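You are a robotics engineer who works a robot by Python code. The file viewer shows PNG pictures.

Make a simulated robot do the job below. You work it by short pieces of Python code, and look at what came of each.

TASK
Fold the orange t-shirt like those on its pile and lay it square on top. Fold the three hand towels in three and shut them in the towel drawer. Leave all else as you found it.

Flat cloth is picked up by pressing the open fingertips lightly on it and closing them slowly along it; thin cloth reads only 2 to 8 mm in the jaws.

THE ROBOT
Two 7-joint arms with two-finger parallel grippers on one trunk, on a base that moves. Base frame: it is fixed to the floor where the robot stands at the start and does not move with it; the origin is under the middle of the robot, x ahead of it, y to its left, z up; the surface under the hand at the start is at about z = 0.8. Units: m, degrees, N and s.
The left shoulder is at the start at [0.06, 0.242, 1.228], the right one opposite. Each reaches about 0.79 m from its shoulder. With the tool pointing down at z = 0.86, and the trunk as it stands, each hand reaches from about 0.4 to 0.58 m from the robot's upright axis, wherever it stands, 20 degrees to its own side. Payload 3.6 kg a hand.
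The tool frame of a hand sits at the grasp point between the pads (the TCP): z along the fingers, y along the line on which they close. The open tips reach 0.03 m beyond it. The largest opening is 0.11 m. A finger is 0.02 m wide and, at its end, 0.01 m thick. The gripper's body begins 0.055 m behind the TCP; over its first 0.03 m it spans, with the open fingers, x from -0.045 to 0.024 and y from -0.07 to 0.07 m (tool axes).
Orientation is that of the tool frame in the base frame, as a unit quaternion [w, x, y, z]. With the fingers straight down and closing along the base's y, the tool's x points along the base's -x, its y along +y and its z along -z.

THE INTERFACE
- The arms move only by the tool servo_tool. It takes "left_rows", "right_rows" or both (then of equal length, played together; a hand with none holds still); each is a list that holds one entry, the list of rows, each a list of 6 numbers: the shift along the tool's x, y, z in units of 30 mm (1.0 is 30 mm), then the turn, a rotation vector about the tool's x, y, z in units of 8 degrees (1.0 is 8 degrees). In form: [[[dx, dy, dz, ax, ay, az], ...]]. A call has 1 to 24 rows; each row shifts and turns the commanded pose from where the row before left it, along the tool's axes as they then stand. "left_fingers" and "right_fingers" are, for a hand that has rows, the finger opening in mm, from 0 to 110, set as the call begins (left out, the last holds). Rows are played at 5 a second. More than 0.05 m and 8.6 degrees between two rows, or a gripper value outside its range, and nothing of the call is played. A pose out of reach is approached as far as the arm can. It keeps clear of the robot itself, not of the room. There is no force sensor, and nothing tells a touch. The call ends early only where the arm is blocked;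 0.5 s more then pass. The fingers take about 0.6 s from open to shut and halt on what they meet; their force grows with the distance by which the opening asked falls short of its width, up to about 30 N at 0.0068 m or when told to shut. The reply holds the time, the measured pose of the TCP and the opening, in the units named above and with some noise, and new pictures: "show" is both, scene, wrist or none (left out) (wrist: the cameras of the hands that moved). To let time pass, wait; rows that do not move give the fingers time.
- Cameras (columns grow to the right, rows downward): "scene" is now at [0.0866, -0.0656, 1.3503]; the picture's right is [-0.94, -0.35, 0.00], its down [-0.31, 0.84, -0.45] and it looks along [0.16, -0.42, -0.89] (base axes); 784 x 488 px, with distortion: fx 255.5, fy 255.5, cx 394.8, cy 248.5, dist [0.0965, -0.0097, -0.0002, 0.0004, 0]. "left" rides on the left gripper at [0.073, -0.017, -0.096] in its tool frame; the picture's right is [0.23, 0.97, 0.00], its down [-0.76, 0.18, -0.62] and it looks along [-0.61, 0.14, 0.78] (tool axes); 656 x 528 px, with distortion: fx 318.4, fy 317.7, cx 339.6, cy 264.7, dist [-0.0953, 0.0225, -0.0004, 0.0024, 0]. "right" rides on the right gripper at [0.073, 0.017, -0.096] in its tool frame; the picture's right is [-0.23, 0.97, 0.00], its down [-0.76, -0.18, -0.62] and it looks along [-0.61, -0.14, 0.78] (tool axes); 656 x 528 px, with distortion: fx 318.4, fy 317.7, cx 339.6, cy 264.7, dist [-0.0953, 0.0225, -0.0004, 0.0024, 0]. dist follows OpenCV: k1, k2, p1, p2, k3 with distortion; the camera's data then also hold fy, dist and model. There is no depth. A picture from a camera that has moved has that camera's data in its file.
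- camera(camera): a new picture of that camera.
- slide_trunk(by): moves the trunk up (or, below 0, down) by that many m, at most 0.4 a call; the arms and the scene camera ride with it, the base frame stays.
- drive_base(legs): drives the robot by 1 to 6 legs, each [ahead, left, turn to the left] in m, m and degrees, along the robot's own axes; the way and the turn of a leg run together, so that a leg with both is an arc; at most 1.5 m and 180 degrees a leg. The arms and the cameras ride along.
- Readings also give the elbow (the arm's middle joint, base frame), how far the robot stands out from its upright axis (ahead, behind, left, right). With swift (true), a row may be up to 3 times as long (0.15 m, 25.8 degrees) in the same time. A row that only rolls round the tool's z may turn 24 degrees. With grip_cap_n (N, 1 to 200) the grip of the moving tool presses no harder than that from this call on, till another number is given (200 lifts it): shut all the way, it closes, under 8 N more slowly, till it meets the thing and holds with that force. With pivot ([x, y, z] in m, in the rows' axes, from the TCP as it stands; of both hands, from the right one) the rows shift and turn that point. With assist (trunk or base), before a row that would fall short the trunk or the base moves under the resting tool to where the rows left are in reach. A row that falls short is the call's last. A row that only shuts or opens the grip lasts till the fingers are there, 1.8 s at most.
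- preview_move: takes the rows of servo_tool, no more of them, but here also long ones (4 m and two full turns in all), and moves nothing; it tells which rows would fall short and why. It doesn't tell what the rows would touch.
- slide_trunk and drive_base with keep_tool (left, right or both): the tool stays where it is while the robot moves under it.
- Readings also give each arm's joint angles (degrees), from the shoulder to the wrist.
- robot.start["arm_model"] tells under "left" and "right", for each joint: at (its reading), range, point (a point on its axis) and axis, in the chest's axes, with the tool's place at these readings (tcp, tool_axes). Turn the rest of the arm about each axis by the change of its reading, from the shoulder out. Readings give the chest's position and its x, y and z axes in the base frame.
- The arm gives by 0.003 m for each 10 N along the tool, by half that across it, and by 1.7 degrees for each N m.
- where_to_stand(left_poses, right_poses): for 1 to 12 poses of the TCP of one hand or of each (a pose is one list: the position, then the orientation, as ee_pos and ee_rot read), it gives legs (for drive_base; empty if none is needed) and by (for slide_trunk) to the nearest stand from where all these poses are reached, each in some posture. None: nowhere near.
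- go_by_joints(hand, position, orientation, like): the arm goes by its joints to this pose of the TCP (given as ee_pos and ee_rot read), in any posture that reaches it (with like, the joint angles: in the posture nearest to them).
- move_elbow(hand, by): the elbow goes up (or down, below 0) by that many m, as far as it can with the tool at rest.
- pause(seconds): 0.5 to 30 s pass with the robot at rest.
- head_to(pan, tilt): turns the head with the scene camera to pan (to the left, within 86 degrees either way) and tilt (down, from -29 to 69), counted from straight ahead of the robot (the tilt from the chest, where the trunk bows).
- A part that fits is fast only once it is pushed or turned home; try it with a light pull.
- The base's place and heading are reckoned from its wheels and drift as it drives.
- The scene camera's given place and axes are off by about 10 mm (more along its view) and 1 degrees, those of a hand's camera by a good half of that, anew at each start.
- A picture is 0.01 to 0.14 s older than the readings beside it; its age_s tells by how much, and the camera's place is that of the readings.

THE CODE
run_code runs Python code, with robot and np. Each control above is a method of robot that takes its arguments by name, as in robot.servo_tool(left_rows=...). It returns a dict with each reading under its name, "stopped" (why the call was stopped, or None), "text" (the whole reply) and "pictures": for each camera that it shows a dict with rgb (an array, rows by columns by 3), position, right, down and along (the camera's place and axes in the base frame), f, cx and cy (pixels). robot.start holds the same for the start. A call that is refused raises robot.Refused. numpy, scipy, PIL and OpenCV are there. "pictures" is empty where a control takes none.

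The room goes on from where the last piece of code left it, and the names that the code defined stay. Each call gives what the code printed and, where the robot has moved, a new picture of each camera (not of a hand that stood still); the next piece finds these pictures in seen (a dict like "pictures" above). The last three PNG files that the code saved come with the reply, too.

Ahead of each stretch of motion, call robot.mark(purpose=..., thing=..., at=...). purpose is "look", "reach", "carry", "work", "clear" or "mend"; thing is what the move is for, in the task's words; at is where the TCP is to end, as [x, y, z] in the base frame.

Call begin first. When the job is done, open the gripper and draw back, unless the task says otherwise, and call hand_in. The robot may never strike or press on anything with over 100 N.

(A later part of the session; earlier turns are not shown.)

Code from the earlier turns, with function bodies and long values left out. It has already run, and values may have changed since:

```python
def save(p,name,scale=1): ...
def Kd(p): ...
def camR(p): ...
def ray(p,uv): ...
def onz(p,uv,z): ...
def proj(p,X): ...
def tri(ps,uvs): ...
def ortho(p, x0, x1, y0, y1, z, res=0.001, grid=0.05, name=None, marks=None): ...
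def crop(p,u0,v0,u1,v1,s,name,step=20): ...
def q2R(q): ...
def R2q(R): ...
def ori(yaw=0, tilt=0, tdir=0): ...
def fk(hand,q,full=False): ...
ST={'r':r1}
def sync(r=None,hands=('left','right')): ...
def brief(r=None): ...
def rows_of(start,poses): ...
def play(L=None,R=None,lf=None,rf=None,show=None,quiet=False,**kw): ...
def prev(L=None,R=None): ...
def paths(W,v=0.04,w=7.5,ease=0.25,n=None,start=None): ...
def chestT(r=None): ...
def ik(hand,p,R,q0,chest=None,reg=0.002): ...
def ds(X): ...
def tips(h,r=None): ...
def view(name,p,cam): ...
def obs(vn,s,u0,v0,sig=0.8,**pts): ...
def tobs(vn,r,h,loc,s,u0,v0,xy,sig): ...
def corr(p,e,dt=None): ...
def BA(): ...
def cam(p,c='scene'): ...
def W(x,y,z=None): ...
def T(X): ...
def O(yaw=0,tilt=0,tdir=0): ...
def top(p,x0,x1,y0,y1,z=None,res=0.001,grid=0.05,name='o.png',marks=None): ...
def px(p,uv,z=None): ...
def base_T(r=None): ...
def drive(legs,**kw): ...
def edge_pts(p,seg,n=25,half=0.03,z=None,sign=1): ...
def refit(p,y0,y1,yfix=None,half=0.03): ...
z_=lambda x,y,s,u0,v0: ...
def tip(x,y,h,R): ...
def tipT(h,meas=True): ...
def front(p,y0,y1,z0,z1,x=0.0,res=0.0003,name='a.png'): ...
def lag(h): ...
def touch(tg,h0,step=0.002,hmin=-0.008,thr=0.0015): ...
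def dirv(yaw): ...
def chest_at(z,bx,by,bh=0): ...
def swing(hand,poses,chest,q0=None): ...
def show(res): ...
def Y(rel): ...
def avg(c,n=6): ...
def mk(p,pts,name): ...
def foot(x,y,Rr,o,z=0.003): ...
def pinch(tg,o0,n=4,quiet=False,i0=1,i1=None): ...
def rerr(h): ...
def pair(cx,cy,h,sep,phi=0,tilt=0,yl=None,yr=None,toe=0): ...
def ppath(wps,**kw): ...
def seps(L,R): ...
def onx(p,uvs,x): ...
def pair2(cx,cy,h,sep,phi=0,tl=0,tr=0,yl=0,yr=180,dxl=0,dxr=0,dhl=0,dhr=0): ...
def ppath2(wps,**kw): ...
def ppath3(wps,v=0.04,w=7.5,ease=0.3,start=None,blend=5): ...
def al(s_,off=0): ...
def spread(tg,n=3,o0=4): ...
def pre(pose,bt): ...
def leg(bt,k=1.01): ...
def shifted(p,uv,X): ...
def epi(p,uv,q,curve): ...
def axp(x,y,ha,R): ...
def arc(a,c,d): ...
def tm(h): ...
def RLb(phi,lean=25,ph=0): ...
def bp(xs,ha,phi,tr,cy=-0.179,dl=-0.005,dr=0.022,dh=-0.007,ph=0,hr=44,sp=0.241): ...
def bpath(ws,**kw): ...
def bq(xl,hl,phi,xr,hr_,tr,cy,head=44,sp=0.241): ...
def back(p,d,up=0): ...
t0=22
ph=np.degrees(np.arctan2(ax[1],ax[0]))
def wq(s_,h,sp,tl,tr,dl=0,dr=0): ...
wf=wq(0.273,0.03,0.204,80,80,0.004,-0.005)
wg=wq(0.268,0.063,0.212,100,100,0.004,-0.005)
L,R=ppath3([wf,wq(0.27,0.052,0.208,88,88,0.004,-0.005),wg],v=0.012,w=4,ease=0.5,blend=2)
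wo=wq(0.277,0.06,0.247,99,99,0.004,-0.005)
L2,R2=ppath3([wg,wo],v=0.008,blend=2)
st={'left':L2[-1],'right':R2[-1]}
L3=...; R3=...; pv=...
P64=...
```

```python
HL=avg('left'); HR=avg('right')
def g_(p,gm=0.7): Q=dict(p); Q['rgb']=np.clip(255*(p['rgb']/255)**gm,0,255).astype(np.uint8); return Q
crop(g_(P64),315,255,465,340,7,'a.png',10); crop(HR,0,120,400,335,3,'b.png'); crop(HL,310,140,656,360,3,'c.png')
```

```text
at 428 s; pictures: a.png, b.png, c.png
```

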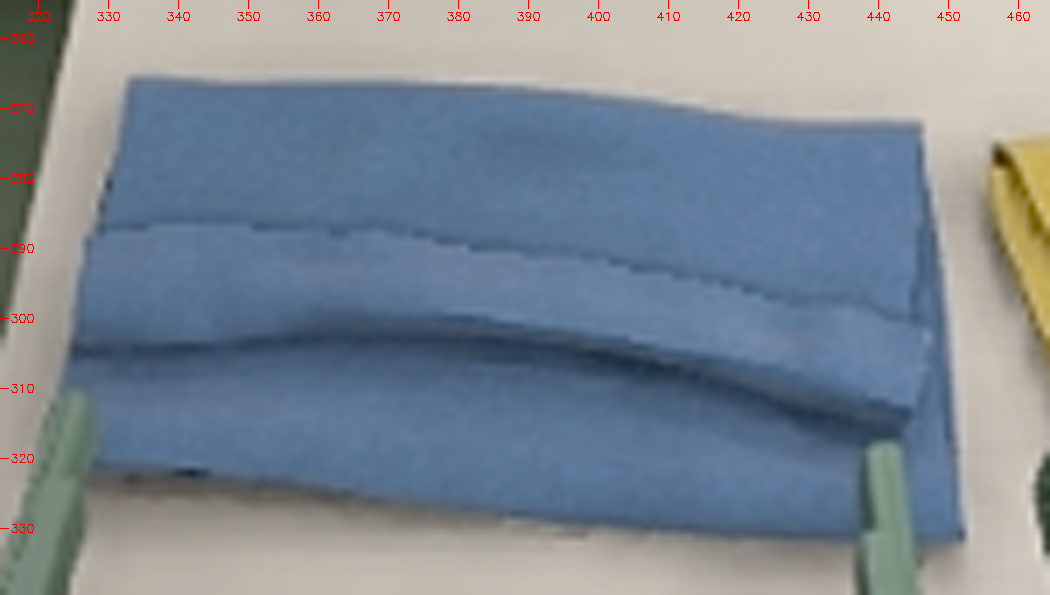

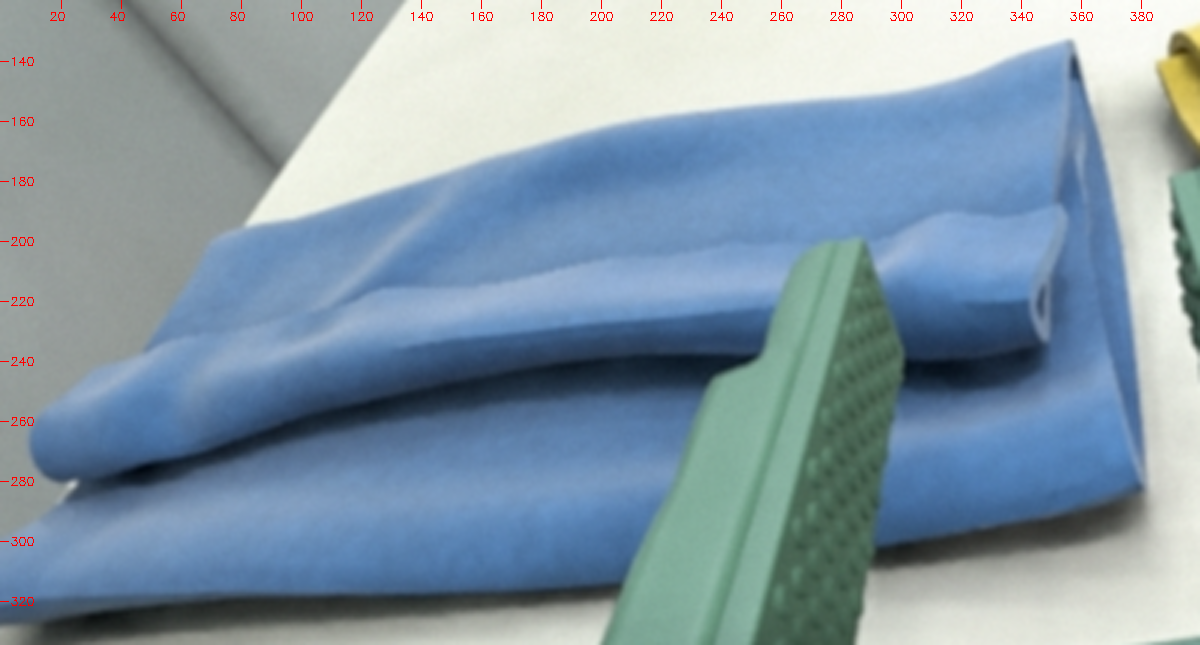

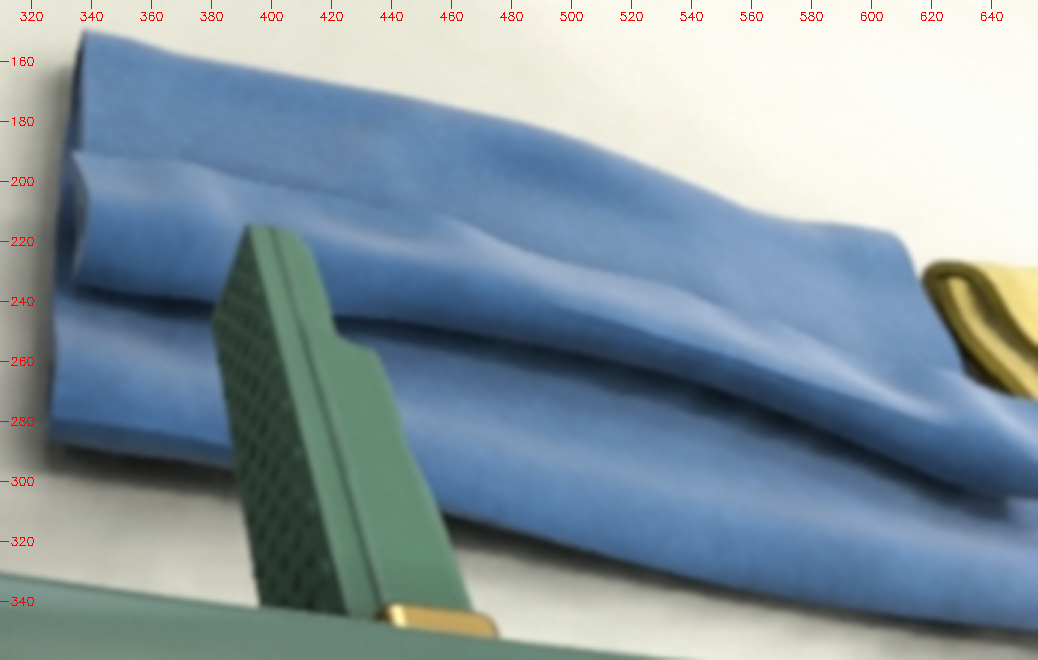

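```python
fe=[(327,288),(345,286),(368,287),(385,290),(402,291.5),(415,294.5),(428,297.5),(440,299),(447,302)]
for uv in [(334,190),(370,193),(400,201),(455,212),(500,228),(540,238),(580,254)]: print('L',uv,epi(HL,uv,P64,fe))
for uv in [(353,188),(315,190),(260,201),(200,206),(160,215),(120,216),(60,232)]: print('R',uv,epi(HR,uv,P64,fe))
for a,b,c,nm in [((333,265.5),(338,150),HL,'far left top'),((446,272),(356,133),HR,'far right top'),((452.5,332),(380,281),HR,'near right'),((444,314),(347,232),HR,'hem crease R'),((324.5,304),(335,234),HL,'hem crease L')]:
    X,e=tri([P64,c],[a,b]); print(nm,T(X).round(4),np.round(e,4))
```

```text
L (334, 190) (array([ 0.1313, -0.0237,  0.825 ]), 1.4)
L (370, 193) (array([ 0.128 , -0.0501,  0.8307]), 0.1)
L (400, 201) (array([ 0.1343, -0.0772,  0.8239]), 0.1)
L (455, 212) (array([ 0.1317, -0.1239,  0.8254]), 0.2)
L (500, 228) (array([ 0.1246, -0.1648,  0.8237]), 0.1)
L (540, 238) (array([ 0.1191, -0.201 ,  0.8259]), 0.1)
L (580, 254) (array([ 0.1114, -0.2421,  0.8234]), 0.1)
R (353, 188) (array([ 0.0872, -0.3159,  0.8383]), 1.7)
R (315, 190) (array([ 0.0933, -0.2922,  0.8385]), 0.1)
R (260, 201) (array([ 0.1046, -0.2518,  0.8318]), 0.1)
R (200, 206) (array([ 0.1159, -0.2036,  0.8317]), 0.0)
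R (160, 215) (array([ 0.1206, -0.1667,  0.8295]), 0.1)
R (120, 216) (array([ 0.1243, -0.1328,  0.8353]), 0.1)
R (60, 232) (array([ 0.1294, -0.0664,  0.8324]), 0.1)
far left top [ 0.2011 -0.0283  0.8173] [0.0006 0.0006]
far right top [ 0.1764 -0.3251  0.8257] [0.0011 0.0011]
near right [ 0.0222 -0.319   0.8256] [0.0022 0.0022]
hem crease R [ 0.0633 -0.306   0.8245] [0.0018 0.0018]
hem crease L [ 0.0891 -0.0263  0.8205] [0.0004 0.0004]
at 428 s; pictures: none, as the robot has not moved
```

```python
print(brief(ST['r']) if True else '')
```

```text
t=427.8 stopped=None
 left p=[0.3927, 0.0077, 0.8783] err_mm=[0.8, 0.8, 0.3] ang=0.3 open=0.0400 q=[36.5, 44.2, -105.5, 122.2, -22.0, -110.0, -37.8] elbow=[0.311, 0.32, 1.0241]
 right p=[0.2956, -0.2662, 0.8782] err_mm=[-0.3, 0.6, 0.2] ang=0.4 open=0.0398 q=[8.8, 35.1, -76.4, 120.0, -38.9, -95.4, -59.8] elbow=[-0.022, -0.4549, 0.9659]
 base=[0.02, -0.052, -16.6] chest=[0.0544, -0.0619, 1.2391] out=[0.37, 0.3, 0.51, 0.46]
None
at 428 s; pictures: none, as the robot has not moved
```

```python
P=avg('scene',6)
save(P,'s.png',1.5)
```

```text
at 428 s; pictures: s.png
```

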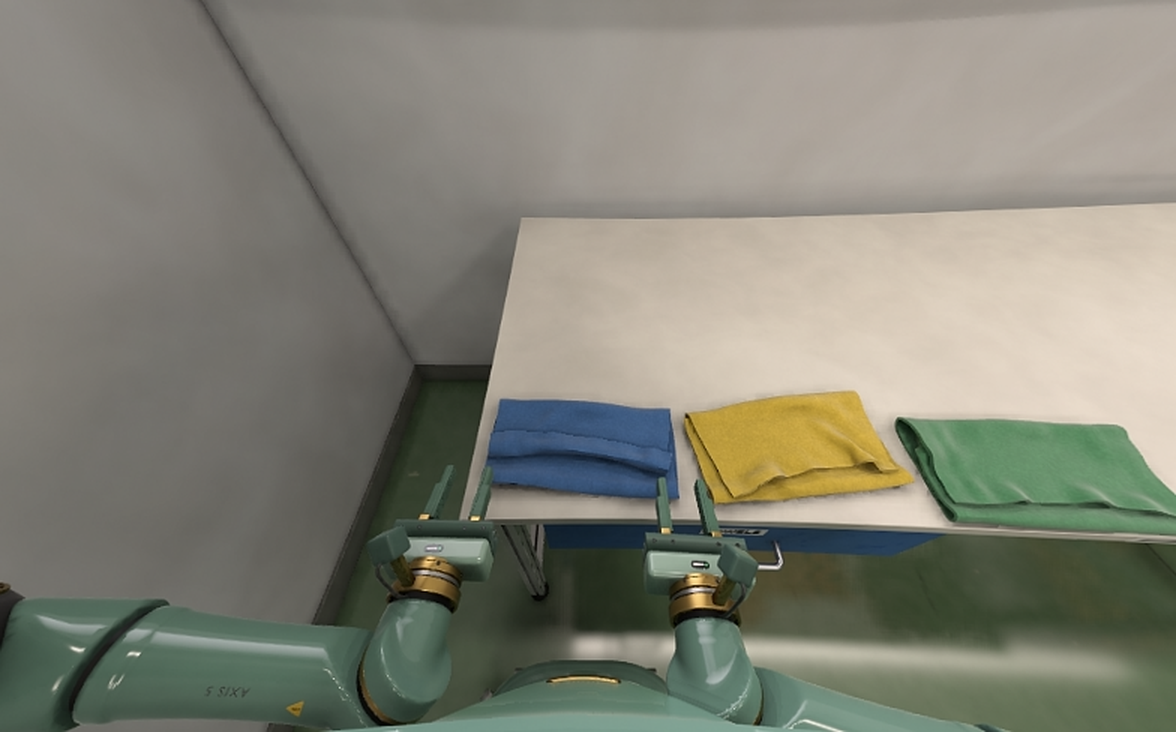

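```python
crop(P,300,245,620,365,4,'a.png')
HL=avg('left',4); HR=avg('right',4)
save(HL,'b.png',1.5); save(HR,'c.png',1.5)
```

```text
at 428 s; pictures: a.png, b.png, c.png
```

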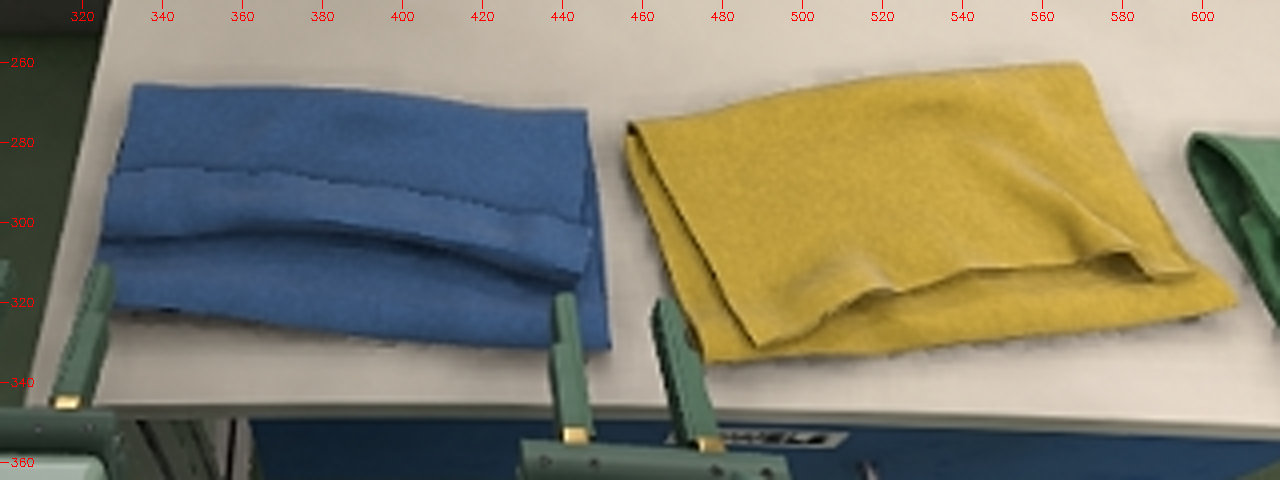

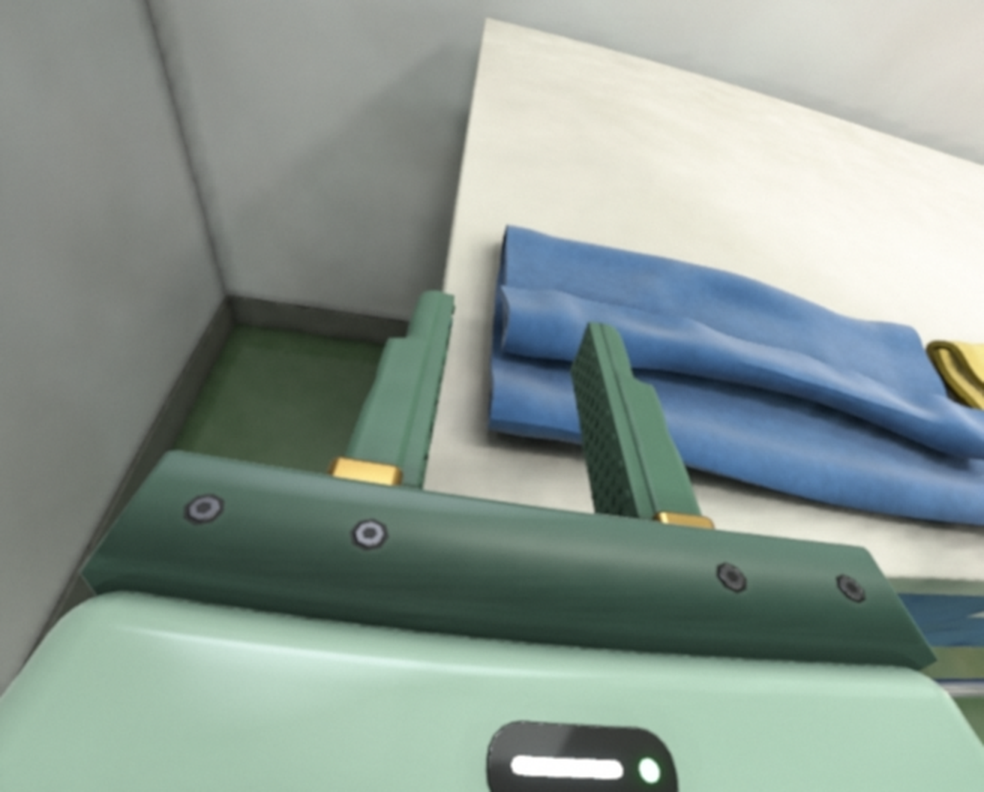

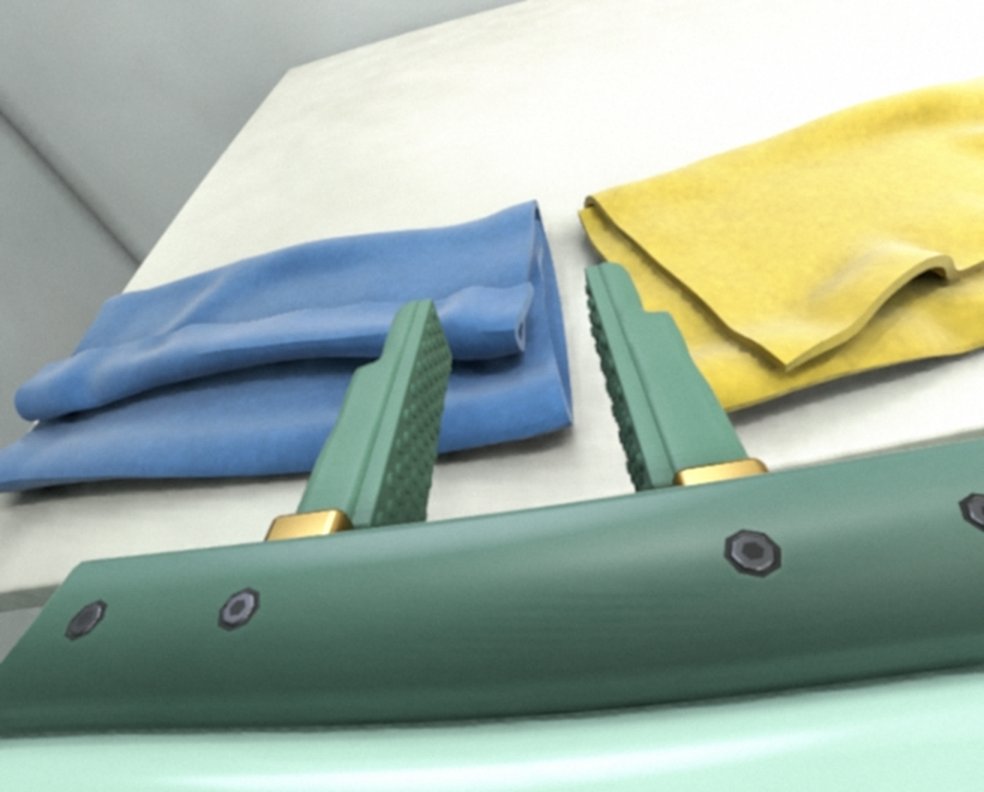

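```python
RL=O(-182,0,0); RR=O(180-12,0,0)
yl_,yr_=-0.093,-0.252
L,R=paths({'left':[tip(0.115,-0.07,0.062,O(-182,22,-2)),tip(0.147,yl_,0.048,RL),tip(0.147,yl_,0.030,RL)],
           'right':[tip(0.10,-0.275,0.062,O(171,22,-2)),tip(0.124,yr_,0.048,RR),tip(0.124,yr_,0.030,RR)]},v=0.035,w=8)
print(len(L)); prev(L,R)
top(P,-0.02,0.26,-0.40,0.04,z=0.825,res=0.0005,name='a.png')
```

```text
13
PREVIEW: every row is in reach
at 428 s; pictures: scene, a.png
```

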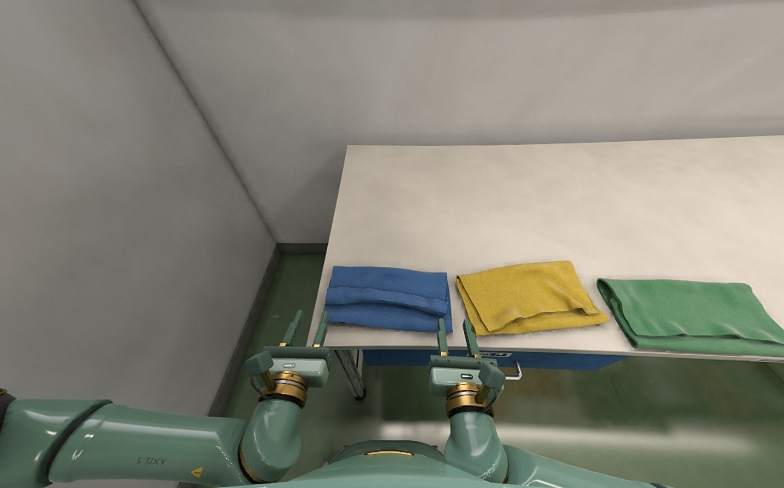

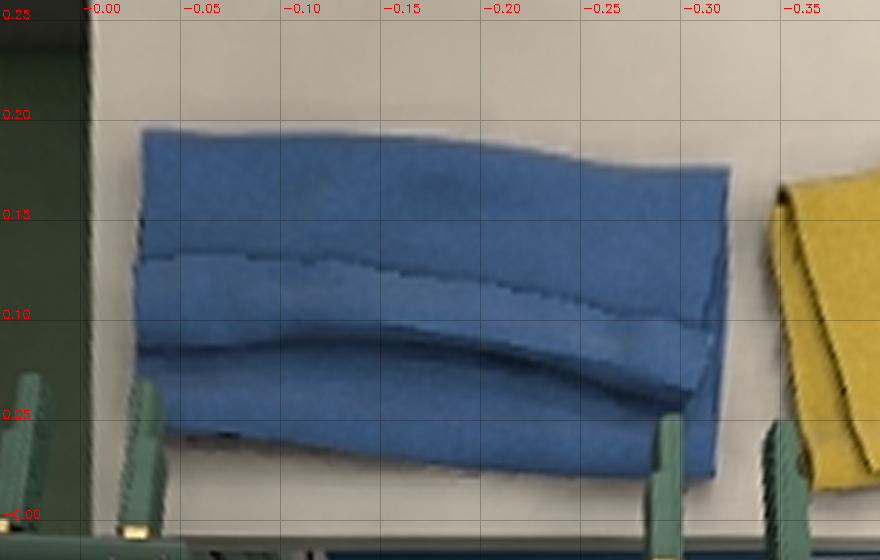

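```python
robot.mark(purpose='mend',thing='blue hand towel (doubled-back hem)',at=[float(v) for v in tip(0.147,yl_,0.02,RL)[0]])
r=play(L,R,lf=70,rf=70,show='both')
print(tipT('left'),tipT('right'),lag('left'),lag('right'))
```

```text
t=430.9 stopped=None
 left p=[0.5001, -0.0999, 0.8603] err_mm=[0.1, -0.2, 0.3] ang=0.2 open=0.0700 q=[63.8, 21.5, -78.0, 84.9, 93.5, -104.7, -87.7] elbow=[0.4143, 0.1748, 1.082]
 right p=[0.4336, -0.2457, 0.8591] err_mm=[0.4, 0.1, -0.9] ang=0.4 open=0.0698 q=[29.6, -7.7, -23.9, 88.1, 63.8, -148.4, -81.7] elbow=[0.1601, -0.2903, 0.966]
 base=[0.02, -0.052, -16.6] chest=[0.0545, -0.0617, 1.239] out=[0.58, 0.3, 0.4, 0.3]
[ 0.1471 -0.0932  0.0303] [ 0.1242 -0.2518  0.029 ] 0.0002999999999997449 -0.0009000000000001229
at 431 s; pictures: scene, right, left
```

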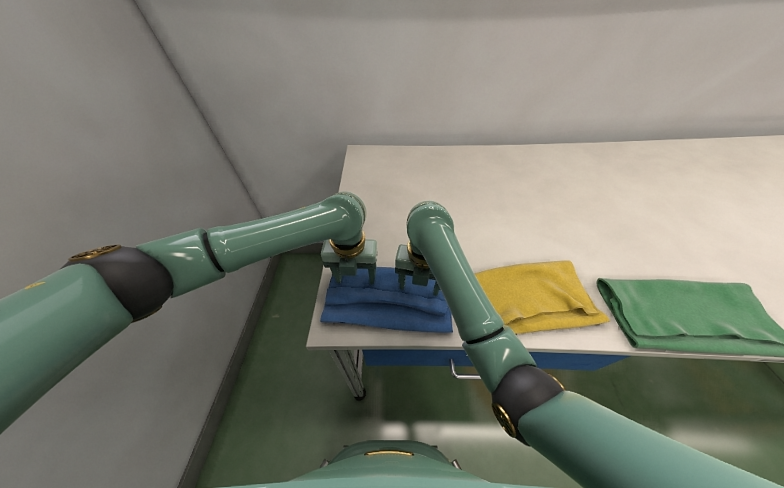

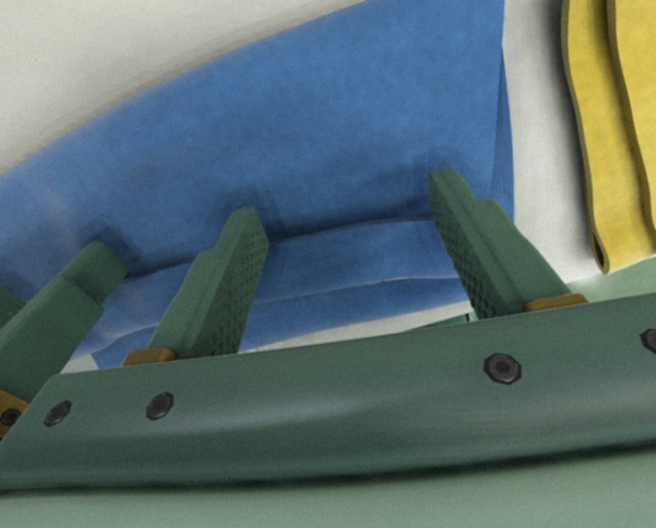

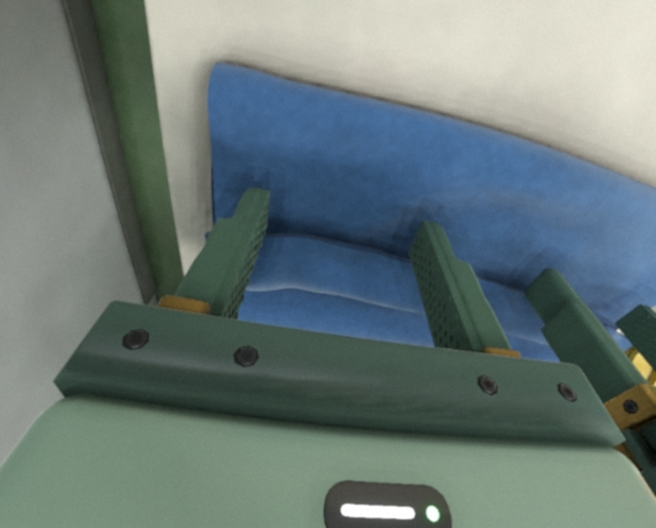

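```python
L,R=paths({'left':[tip(0.147,yl_,0.020,RL)],'right':[tip(0.124,yr_,0.020,RR)]},n=3)
r=play(L,R,show='both')
print(tipT('left'),tipT('right'),lag('left'),lag('right'))
P=avg('scene',4); crop(P,300,235,480,345,6,'a.png')
```

```text
t=431.9 stopped=None
 left p=[0.5006, -0.0997, 0.8499] err_mm=[0.6, -0.0, -0.1] ang=0.0 open=0.0700 q=[62.8, 21.2, -78.1, 83.8, 91.9, -103.3, -88.9] elbow=[0.4121, 0.174, 1.077]
 right p=[0.4332, -0.2462, 0.8498] err_mm=[-0.0, -0.4, -0.2] ang=0.3 open=0.0698 q=[29.5, -6.3, -25.5, 87.2, 62.4, -144.4, -83.4] elbow=[0.1578, -0.297, 0.9641]
 base=[0.02, -0.052, -16.6] chest=[0.0547, -0.062, 1.2389] out=[0.58, 0.3, 0.4, 0.3]
[ 0.1475 -0.0928  0.0199] [ 0.124  -0.2524  0.0198] -0.00010000000000010001 -0.000200000000000089
at 432 s; pictures: scene, right, left, a.png
```

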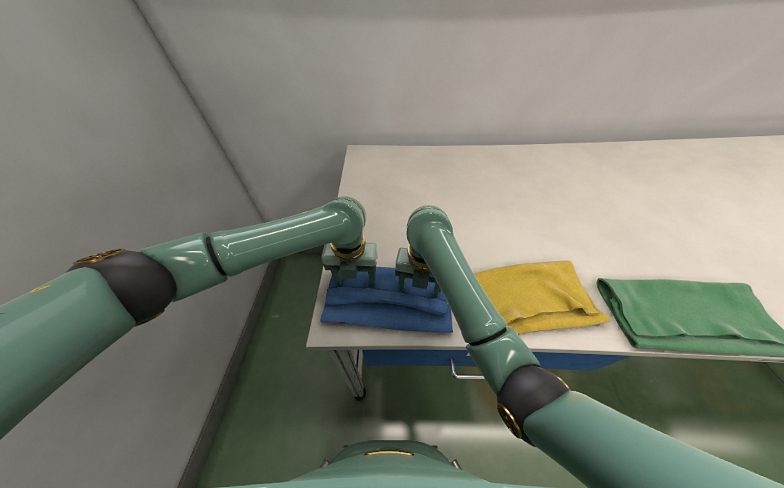

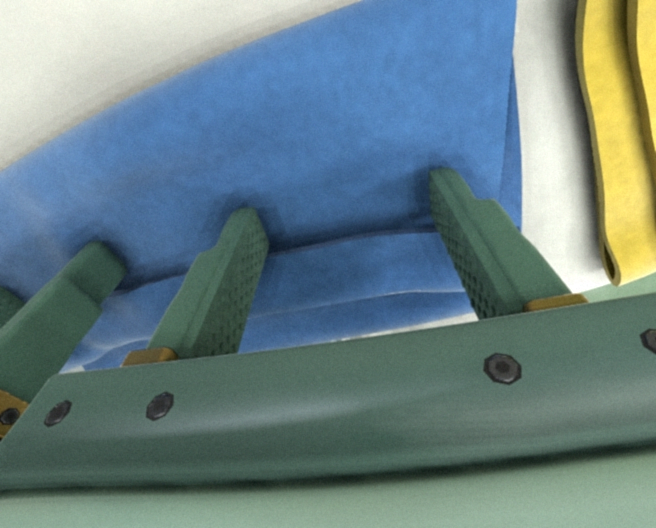

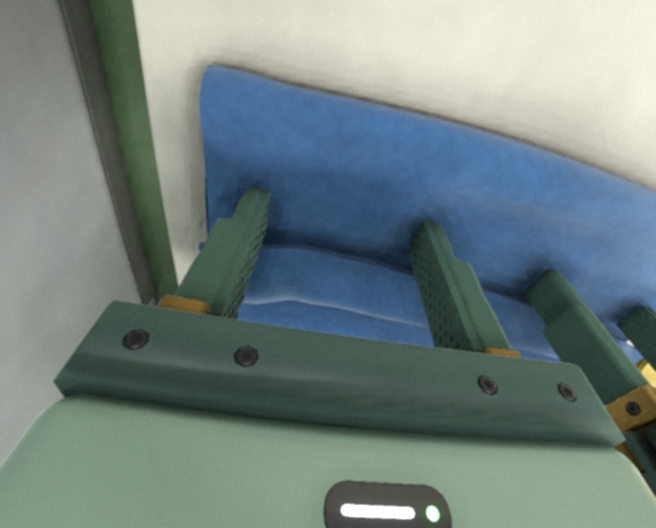

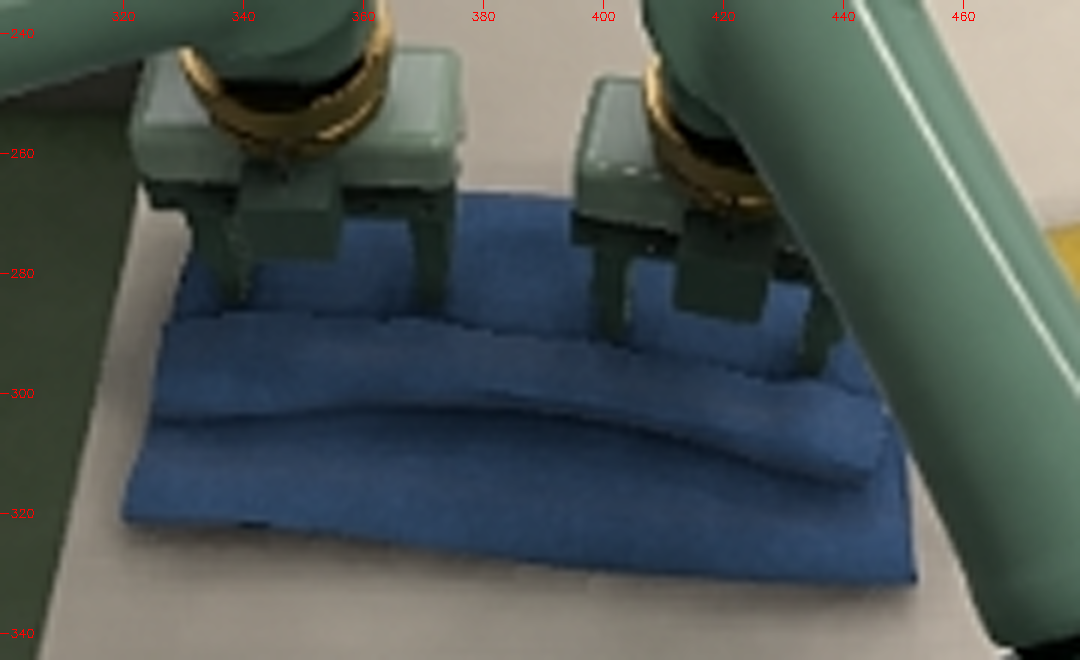

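```python
L,R=paths({'left':[tip(0.107,yl_+0.001,0.020,RL)],'right':[tip(0.084,yr_+0.003,0.020,RR)]},n=5)
r=play(L,R,show='both')
print(tipT('left'),tipT('right'),lag('left'),lag('right'))
P=avg('scene',4); crop(P,300,235,480,345,6,'a.png')
```

```text
t=433.2 stopped=None
 left p=[0.4624, -0.0871, 0.8504] err_mm=[0.5, 0.4, 0.4] ang=0.1 open=0.0700 q=[61.3, 25.0, -80.2, 94.3, 91.4, -104.7, -81.3] elbow=[0.407, 0.1961, 1.0731]
 right p=[0.3959, -0.2314, 0.851] err_mm=[0.2, 0.3, 1.0] ang=0.2 open=0.0698 q=[21.9, -8.1, -25.0, 96.6, 63.5, -152.3, -78.5] elbow=[0.1251, -0.2772, 0.949]
 base=[0.02, -0.052, -16.6] chest=[0.0544, -0.0618, 1.239] out=[0.54, 0.3, 0.41, 0.3]
[ 0.1074 -0.0915  0.0204] [ 0.0841 -0.2486  0.021 ] 0.00039999999999995595 0.0009999999999998899
at 433 s; pictures: scene, right, left, a.png
```

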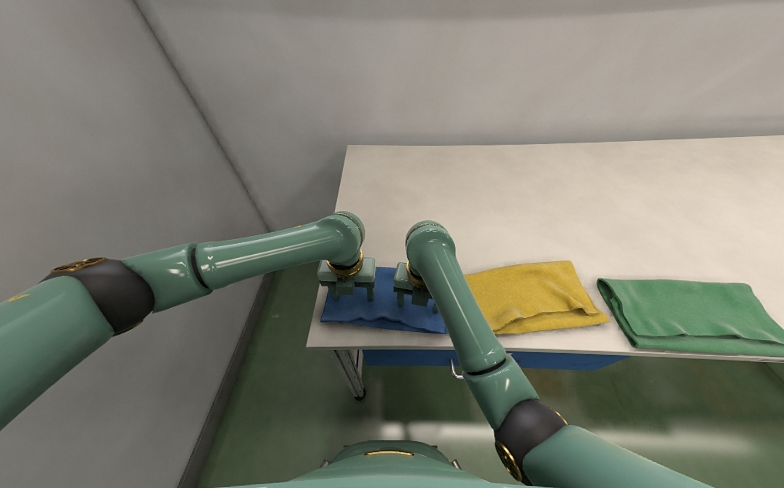

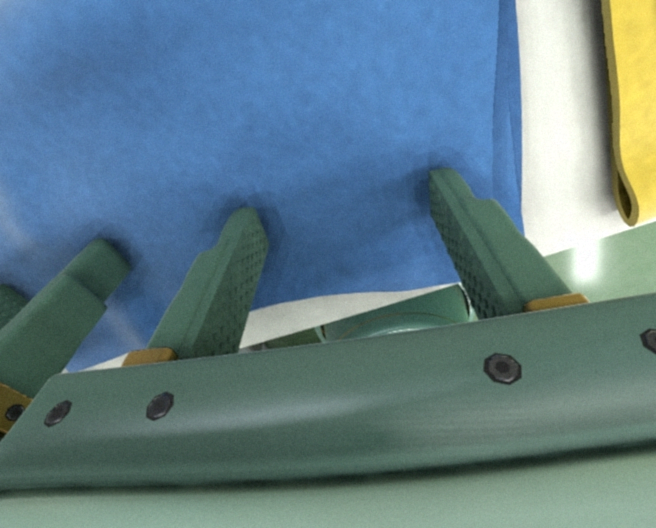

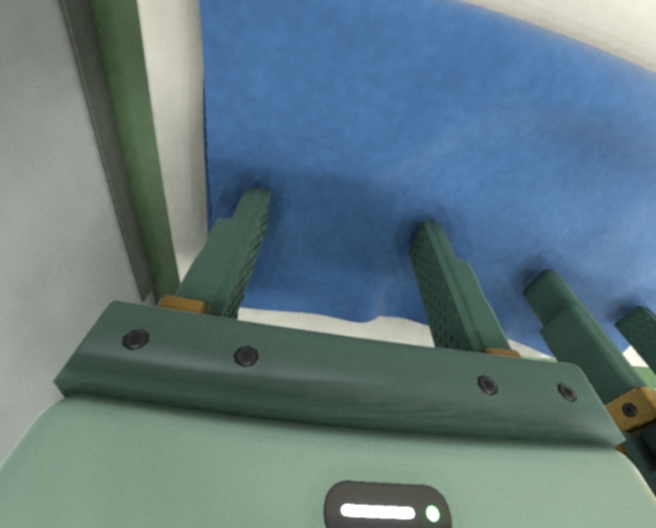

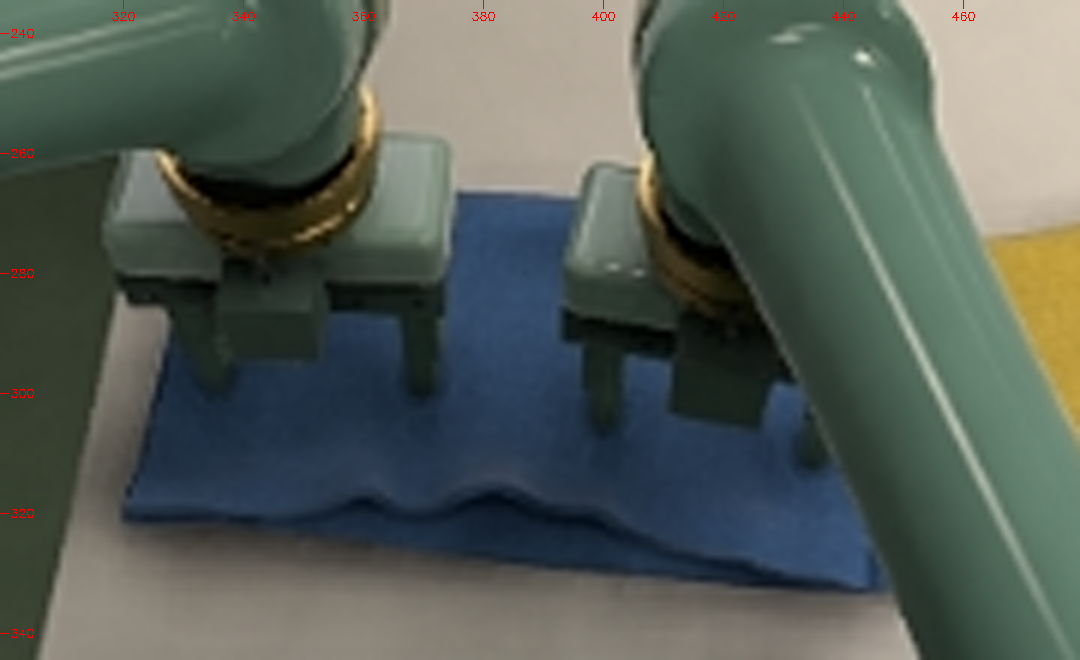

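```python
am=robot.start['arm_model']['right']
print([ (j['range']) for j in am['joints']] if isinstance(am,dict) and 'joints' in am else am)
def tcp(x,y,z,R): return (W(x,y,z),R)
th=55
RH=O(90,th,0); print(np.round(RH.as_matrix(),2))
bar=np.array([-0.048,-0.43,0.687]); zdir=np.array([np.sin(np.radians(th)),0,-np.cos(np.radians(th))])
preg=bar-0.075*zdir
Rw=[tip(0.07,-0.265,0.07,O(160,5,0)),tip(-0.04,-0.38,0.06,O(120,28,0)),tcp(-0.105,-0.425,0.79,O(95,48,0)),tcp(*preg,RH)]
_,R=paths({'right':Rw},v=0.04,w=8)
L,_=paths({'left':[tip(0.107,-0.085,0.06,RL),tip(0.107,-0.06,0.09,O(-182,10,0))]},v=0.02)
print(len(L),len(R)); prev(L,R)
```

```text
{'at': [-9.27, 6.2, 12.41, 132.89, 115.92, 164.03, 100.65], 'range': [[-66.0, 170.0], [-23.0, 147.0], [-147.0, 147.0], [2.0, 144.0], [-164.0, 164.0], [-164.0, 164.0], [-172.0, 172.0]], 'point': [[0.0196, -0.1735, 0.0002], [0.0196, -0.2416, 0.0003], [0.0046, -0.2517, -0.0916], [-0.002, -0.2815, -0.3098], [0.0891, -0.2957, -0.2809], [0.2493, -0.312, -0.1693], [0.2556, -0.3122, -0.224]], 'axis': [[0.0, -1.0, 0.0001], [-0.987, 0.0, 0.1607], [-0.1598, -0.1082, -0.9812], [-0.1952, -0.9709, 0.1388], [0.8177, -0.0829, 0.5697], [0.9046, 0.1511, -0.3985], [0.116, -0.0036, -0.9932]], 'slides': [False, False, False, False, False, False, False], 'tcp': [0.2713, -0.3127, -0.3581], 'tool_axes': [[-0.9932, 0.0085, -0.116], [0.0088, 1.0, -0.0026], [0.116, -0.0036, -0.9932]]}
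[[-0.28 -0.55  0.79]
 [-0.96  0.16 -0.23]
 [ 0.   -0.82 -0.57]]
5 16
PREVIEW: right hand would fall short: row 8, 9, 10 (row 8: joint 4 at its end (1 is at the shoulder); short by 0.007 m and 2.0 degrees; another posture of the arm reaches the last pose; with assist the robot looks for a place from which the rows are in reach)
at 433 s; pictures: scene
```

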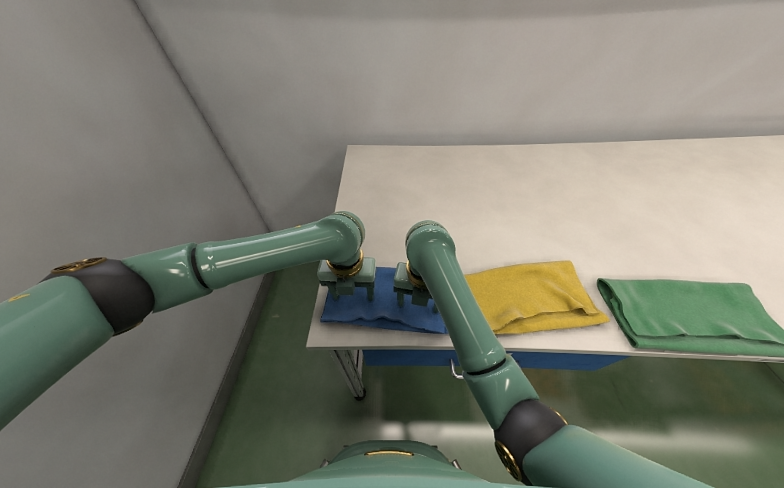

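```python
th=50
RH=O(90,th,0); zdir=np.array([np.sin(np.radians(th)),0,-np.cos(np.radians(th))])
preg=bar-0.07*zdir
Rw=[tip(0.075,-0.26,0.06,O(162,0,0)),tip(-0.03,-0.37,0.055,O(130,6,0)),tcp(-0.085,-0.425,0.795,O(105,25,0)),tcp(*preg,RH)]
_,R=paths({'right':Rw},v=0.04,w=8)
print(len(L),len(R)); prev(L,R+[tcp(*bar,RH)])
q=ST['r']['right_joints'] if 'right_joints' in ST['r'] else None
print([k for k in ST['r'].keys()])
```

```text
5 16
PREVIEW: every row is in reach
['stopped', 'text', 'time', 'left_ee_pos', 'left_ee_rot', 'left_opening', 'left_joint angles', 'left_elbow', 'right_ee_pos', 'right_ee_rot', 'right_opening', 'right_joint angles', 'right_elbow', "left joints allow a turn about the tool's z of", "right joints allow a turn about the tool's z of", 'trunk travel left (down, up)', 'robot x, y, heading', 'stands out', 'chest position', 'chest axes', 'head pan, tilt', 'pictures']
at 433 s; pictures: scene
```

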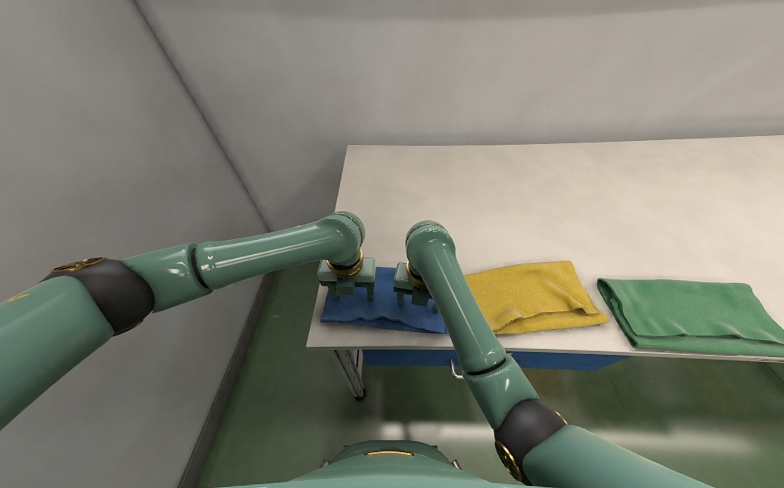

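```python
def hand_pts(pose,o,hand):
    p,Rr=pose; s=1 if hand=='right' else -1
    f=[(a,b*(o/2+t),z) for a in(-0.01,0.01) for b in(-1,1) for t,z in((0,0.03),(0.01,0.03),(0.02,-0.01),(0.02,-0.055))]
    body=[(a,b,z) for a in(-0.045,0.024) for b in(-0.07,0.07) for z in(-0.055,-0.085)]+[(a,b,z) for a in(-0.035,0.035) for b in(-0.075,0.075) for z in(-0.085,-0.13)]
    c=[(a,s*0.017+b,z) for a in(0.06,0.105) for b in(-0.025,0.025) for z in(-0.083,-0.125)]
    return T(p+Rr.apply(np.array(f+body+c)))
def box_d(X,lo,hi):
    d=np.maximum(np.array(lo)-X,X-np.array(hi)); return np.where((d<0).all(1),d.max(1),np.linalg.norm(np.maximum(d,0),axis=1))
for i,ps in enumerate(R+[tcp(*bar,RH)]):
    X=hand_pts(ps,0.05,'right')
    print(i,np.round(T(ps[0]),3),'table %.3f'%box_d(X,(0.0,-3,0.6),(0.8,0,0.8)).min(),'towels %.3f'%box_d(X,(0.025,-1,0.8),(0.23,0,0.835)).min())
```

```text
0 [ 0.08  -0.255  0.88 ] table 0.050 towels 0.015
1 [ 0.071 -0.264  0.89 ] table 0.060 towels 0.025
2 [ 0.055 -0.281  0.89 ] table 0.059 towels 0.024
3 [ 0.031 -0.305  0.889] table 0.058 towels 0.024
4 [ 0.004 -0.332  0.888] table 0.057 towels 0.025
5 [-0.021 -0.358  0.887] table 0.058 towels 0.027
6 [-0.039 -0.376  0.884] table 0.058 towels 0.035
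7 [-0.053 -0.393  0.869] table 0.049 towels 0.040
8 [-0.066 -0.408  0.845] table 0.035 towels 0.048
9 [-0.077 -0.419  0.818] table 0.032 towels 0.057
10 [-0.084 -0.425  0.796] table 0.039 towels 0.066
11 [-0.09  -0.427  0.78 ] table 0.044 towels 0.074
12 [-0.095 -0.428  0.766] table 0.048 towels 0.082
13 [-0.099 -0.429  0.753] table 0.052 towels 0.090
14 [-0.101 -0.43   0.741] table 0.055 towels 0.096
15 [-0.102 -0.43   0.732] table 0.056 towels 0.101
16 [-0.048 -0.43   0.687] table 0.003 towels 0.074
at 433 s; pictures: none, as the robot has not moved
```

```python
robot.mark(purpose='reach',thing='towel drawer handle',at=[float(v) for v in W(*bar)])
r=play(L,R,show='both')
P=avg('scene',5); HR=avg('right',4)
save(HR,'b.png',1.5); crop(P,300,245,660,420,3,'a.png')
```

```text
t=438.0 stopped=None
 left p=[0.4666, -0.0552, 0.9218] err_mm=[0.7, 0.1, 0.5] ang=0.4 open=0.0700 q=[66.7, 34.9, -79.6, 112.5, 91.0, -109.1, -71.9] elbow=[0.416, 0.2441, 1.1091]
 right p=[0.166, -0.3523, 0.7323] err_mm=[-0.6, 0.8, 0.3] ang=0.3 open=0.0698 q=[-17.6, 48.3, -55.0, 112.3, -39.1, -62.3, 27.7] elbow=[-0.13, -0.486, 1.0239]
 base=[0.02, -0.052, -16.6] chest=[0.0543, -0.0621, 1.2395] out=[0.51, 0.3, 0.46, 0.53]
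at 438 s; pictures: scene, right, left, b.png, a.png
```

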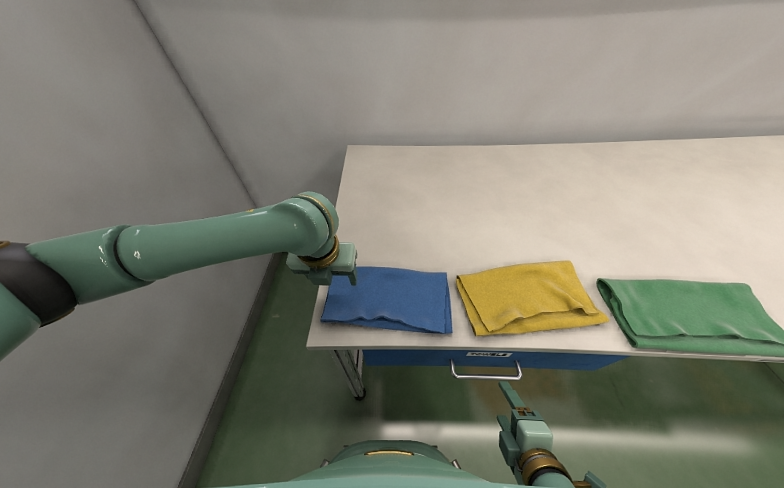

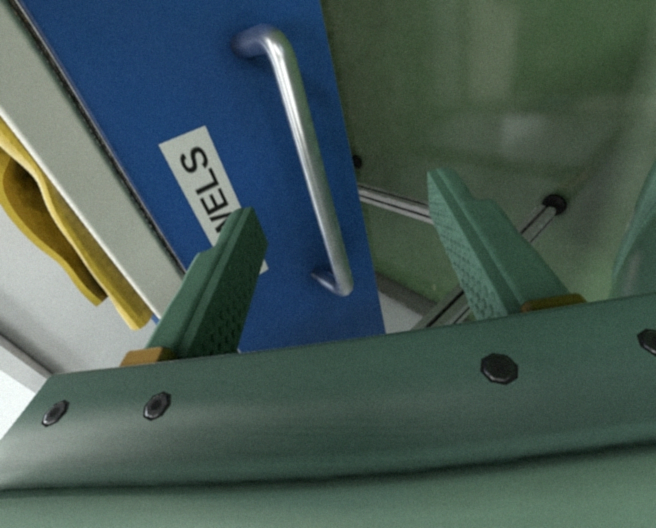

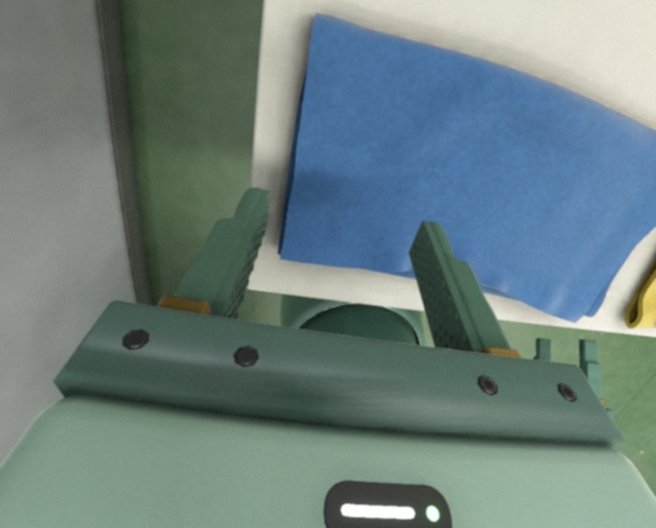

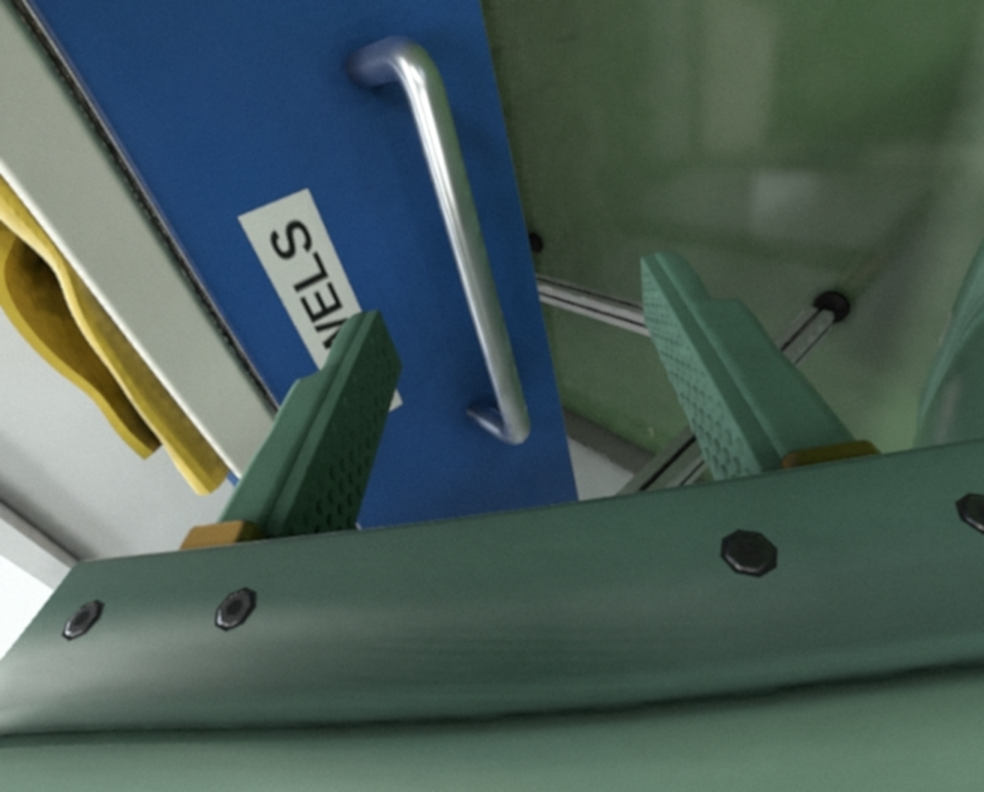

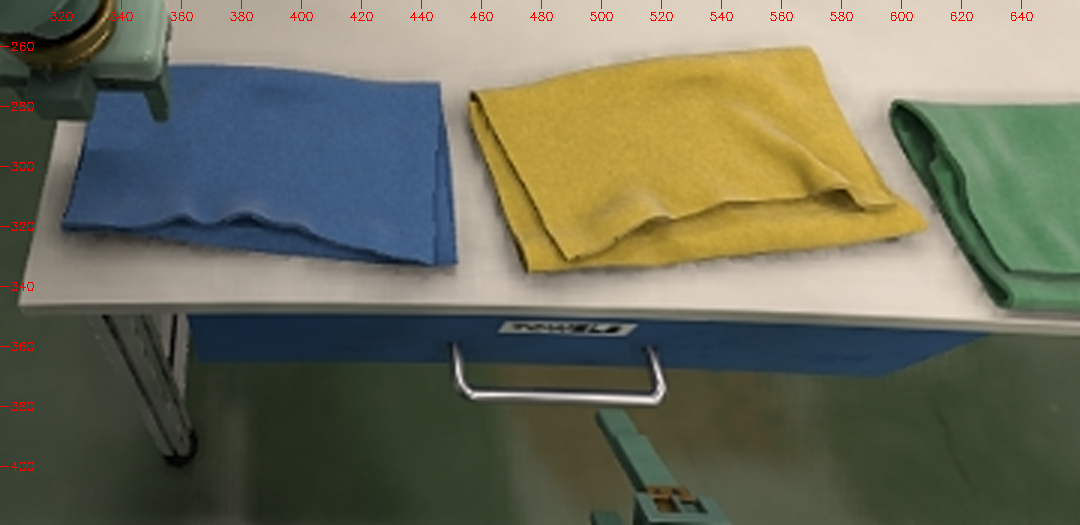

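```python
for nm,a,b in [('rroot',(516.4,361.4),(243,43)),('lroot',(451,359.7),(318,275)),('rbend',(519.7,377),(273,37)),('lbend',(454.7,375.4),(343,288)),('labTR',(512,352.7),(158.5,144)),('labBR',(508,356.7),(204.5,126))]:
    print(nm,tri([P,HR],[a,b]))
# bar as a line: plane of each camera
def plane(p,uvs):
    a=ray(p,uvs[0])[0]; b=ray(p,uvs[1])[0]; n=np.cross(a,b); return n/np.linalg.norm(n),np.array(p['position'])
n1,c1=plane(P,[(459.7,376.4),(513,377.7)]); n2,c2=plane(HR,[(287,73),(340,270)])
for y in(-0.36,-0.42,-0.48):
    ey=W(0,1,0)-W(0,0,0)
    print(T(np.linalg.solve(np.array([n1,n2,ey]),[n1@c1,n2@c2,ey@W(0,y,0)])).round(4))
```

```text
rroot (array([ 0.24711497, -0.44514838,  0.69358372]), [np.float64(0.0004700399630657831), np.float64(0.00047003996306586556)])
lroot (array([ 0.29395531, -0.29273125,  0.69199098]), [np.float64(0.0019915657808802787), np.float64(0.001991565780880321)])
rbend (array([ 0.2151747 , -0.43288145,  0.69463868]), [np.float64(0.0016787745050427568), np.float64(0.001678774505042541)])
lbend (array([ 0.26031092, -0.28717992,  0.69183799]), [np.float64(0.0032398051864329347), np.float64(0.003239805186432783)])
labTR (array([ 0.25770514, -0.4164557 ,  0.75265843]), [np.float64(0.0006989595936839761), np.float64(0.0006989595936840283)])
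labBR (array([ 0.25643385, -0.41552988,  0.72798649]), [np.float64(0.001307682732092125), np.float64(0.0013076827320920355)])
[-0.0358 -0.36    0.6959]
[-0.0355 -0.42    0.6955]
[-0.0352 -0.48    0.6951]
at 438 s; pictures: none, as the robot has not moved
```

```python
print(T(np.array([[0.24711497,-0.44514838,0.69358372],[0.29395531,-0.29273125,0.69199098],[0.2577,-0.41646,0.7527]])).round(4))
bar=np.array([-0.0355,-0.42,0.695]); th=55
RH=O(90,th,0); zdir=np.array([np.sin(np.radians(th)),0,-np.cos(np.radians(th))])
G=bar-0.014*zdir
_,R=paths({'right':[tcp(*(bar-0.052*zdir),RH),tcp(*G,RH)]},v=0.016,w=6)
print(len(R)); rr=prev(None,R)
if 'every row' in rr['text']:
    robot.mark(purpose='reach',thing='towel drawer handle',at=[float(v) for v in W(*G)])
    r=play(None,R,rf=34,show='both')
```

```text
[[ 0.0015 -0.4957  0.6936]
 [ 0.0036 -0.3362  0.692 ]
 [ 0.0036 -0.4652  0.7527]]
5
PREVIEW: every row is in reach
t=439.3 stopped=None
 left p=[0.4666, -0.0552, 0.9217] err_mm=[0.7, 0.1, 0.4] ang=0.4 open=0.0700 q=[66.7, 34.9, -79.6, 112.5, 91.0, -109.2, -71.9] elbow=[0.416, 0.2441, 1.1091]
 right p=[0.2221, -0.3581, 0.7031] err_mm=[0.2, 0.8, 0.1] ang=0.3 open=0.0338 q=[-9.7, 40.9, -55.0, 99.9, -45.4, -56.5, 29.8] elbow=[-0.0991, -0.4632, 0.9908]
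 base=[0.02, -0.052, -16.6] chest=[0.0544, -0.062, 1.2394] out=[0.51, 0.3, 0.46, 0.5]
at 439 s; pictures: scene, right
```

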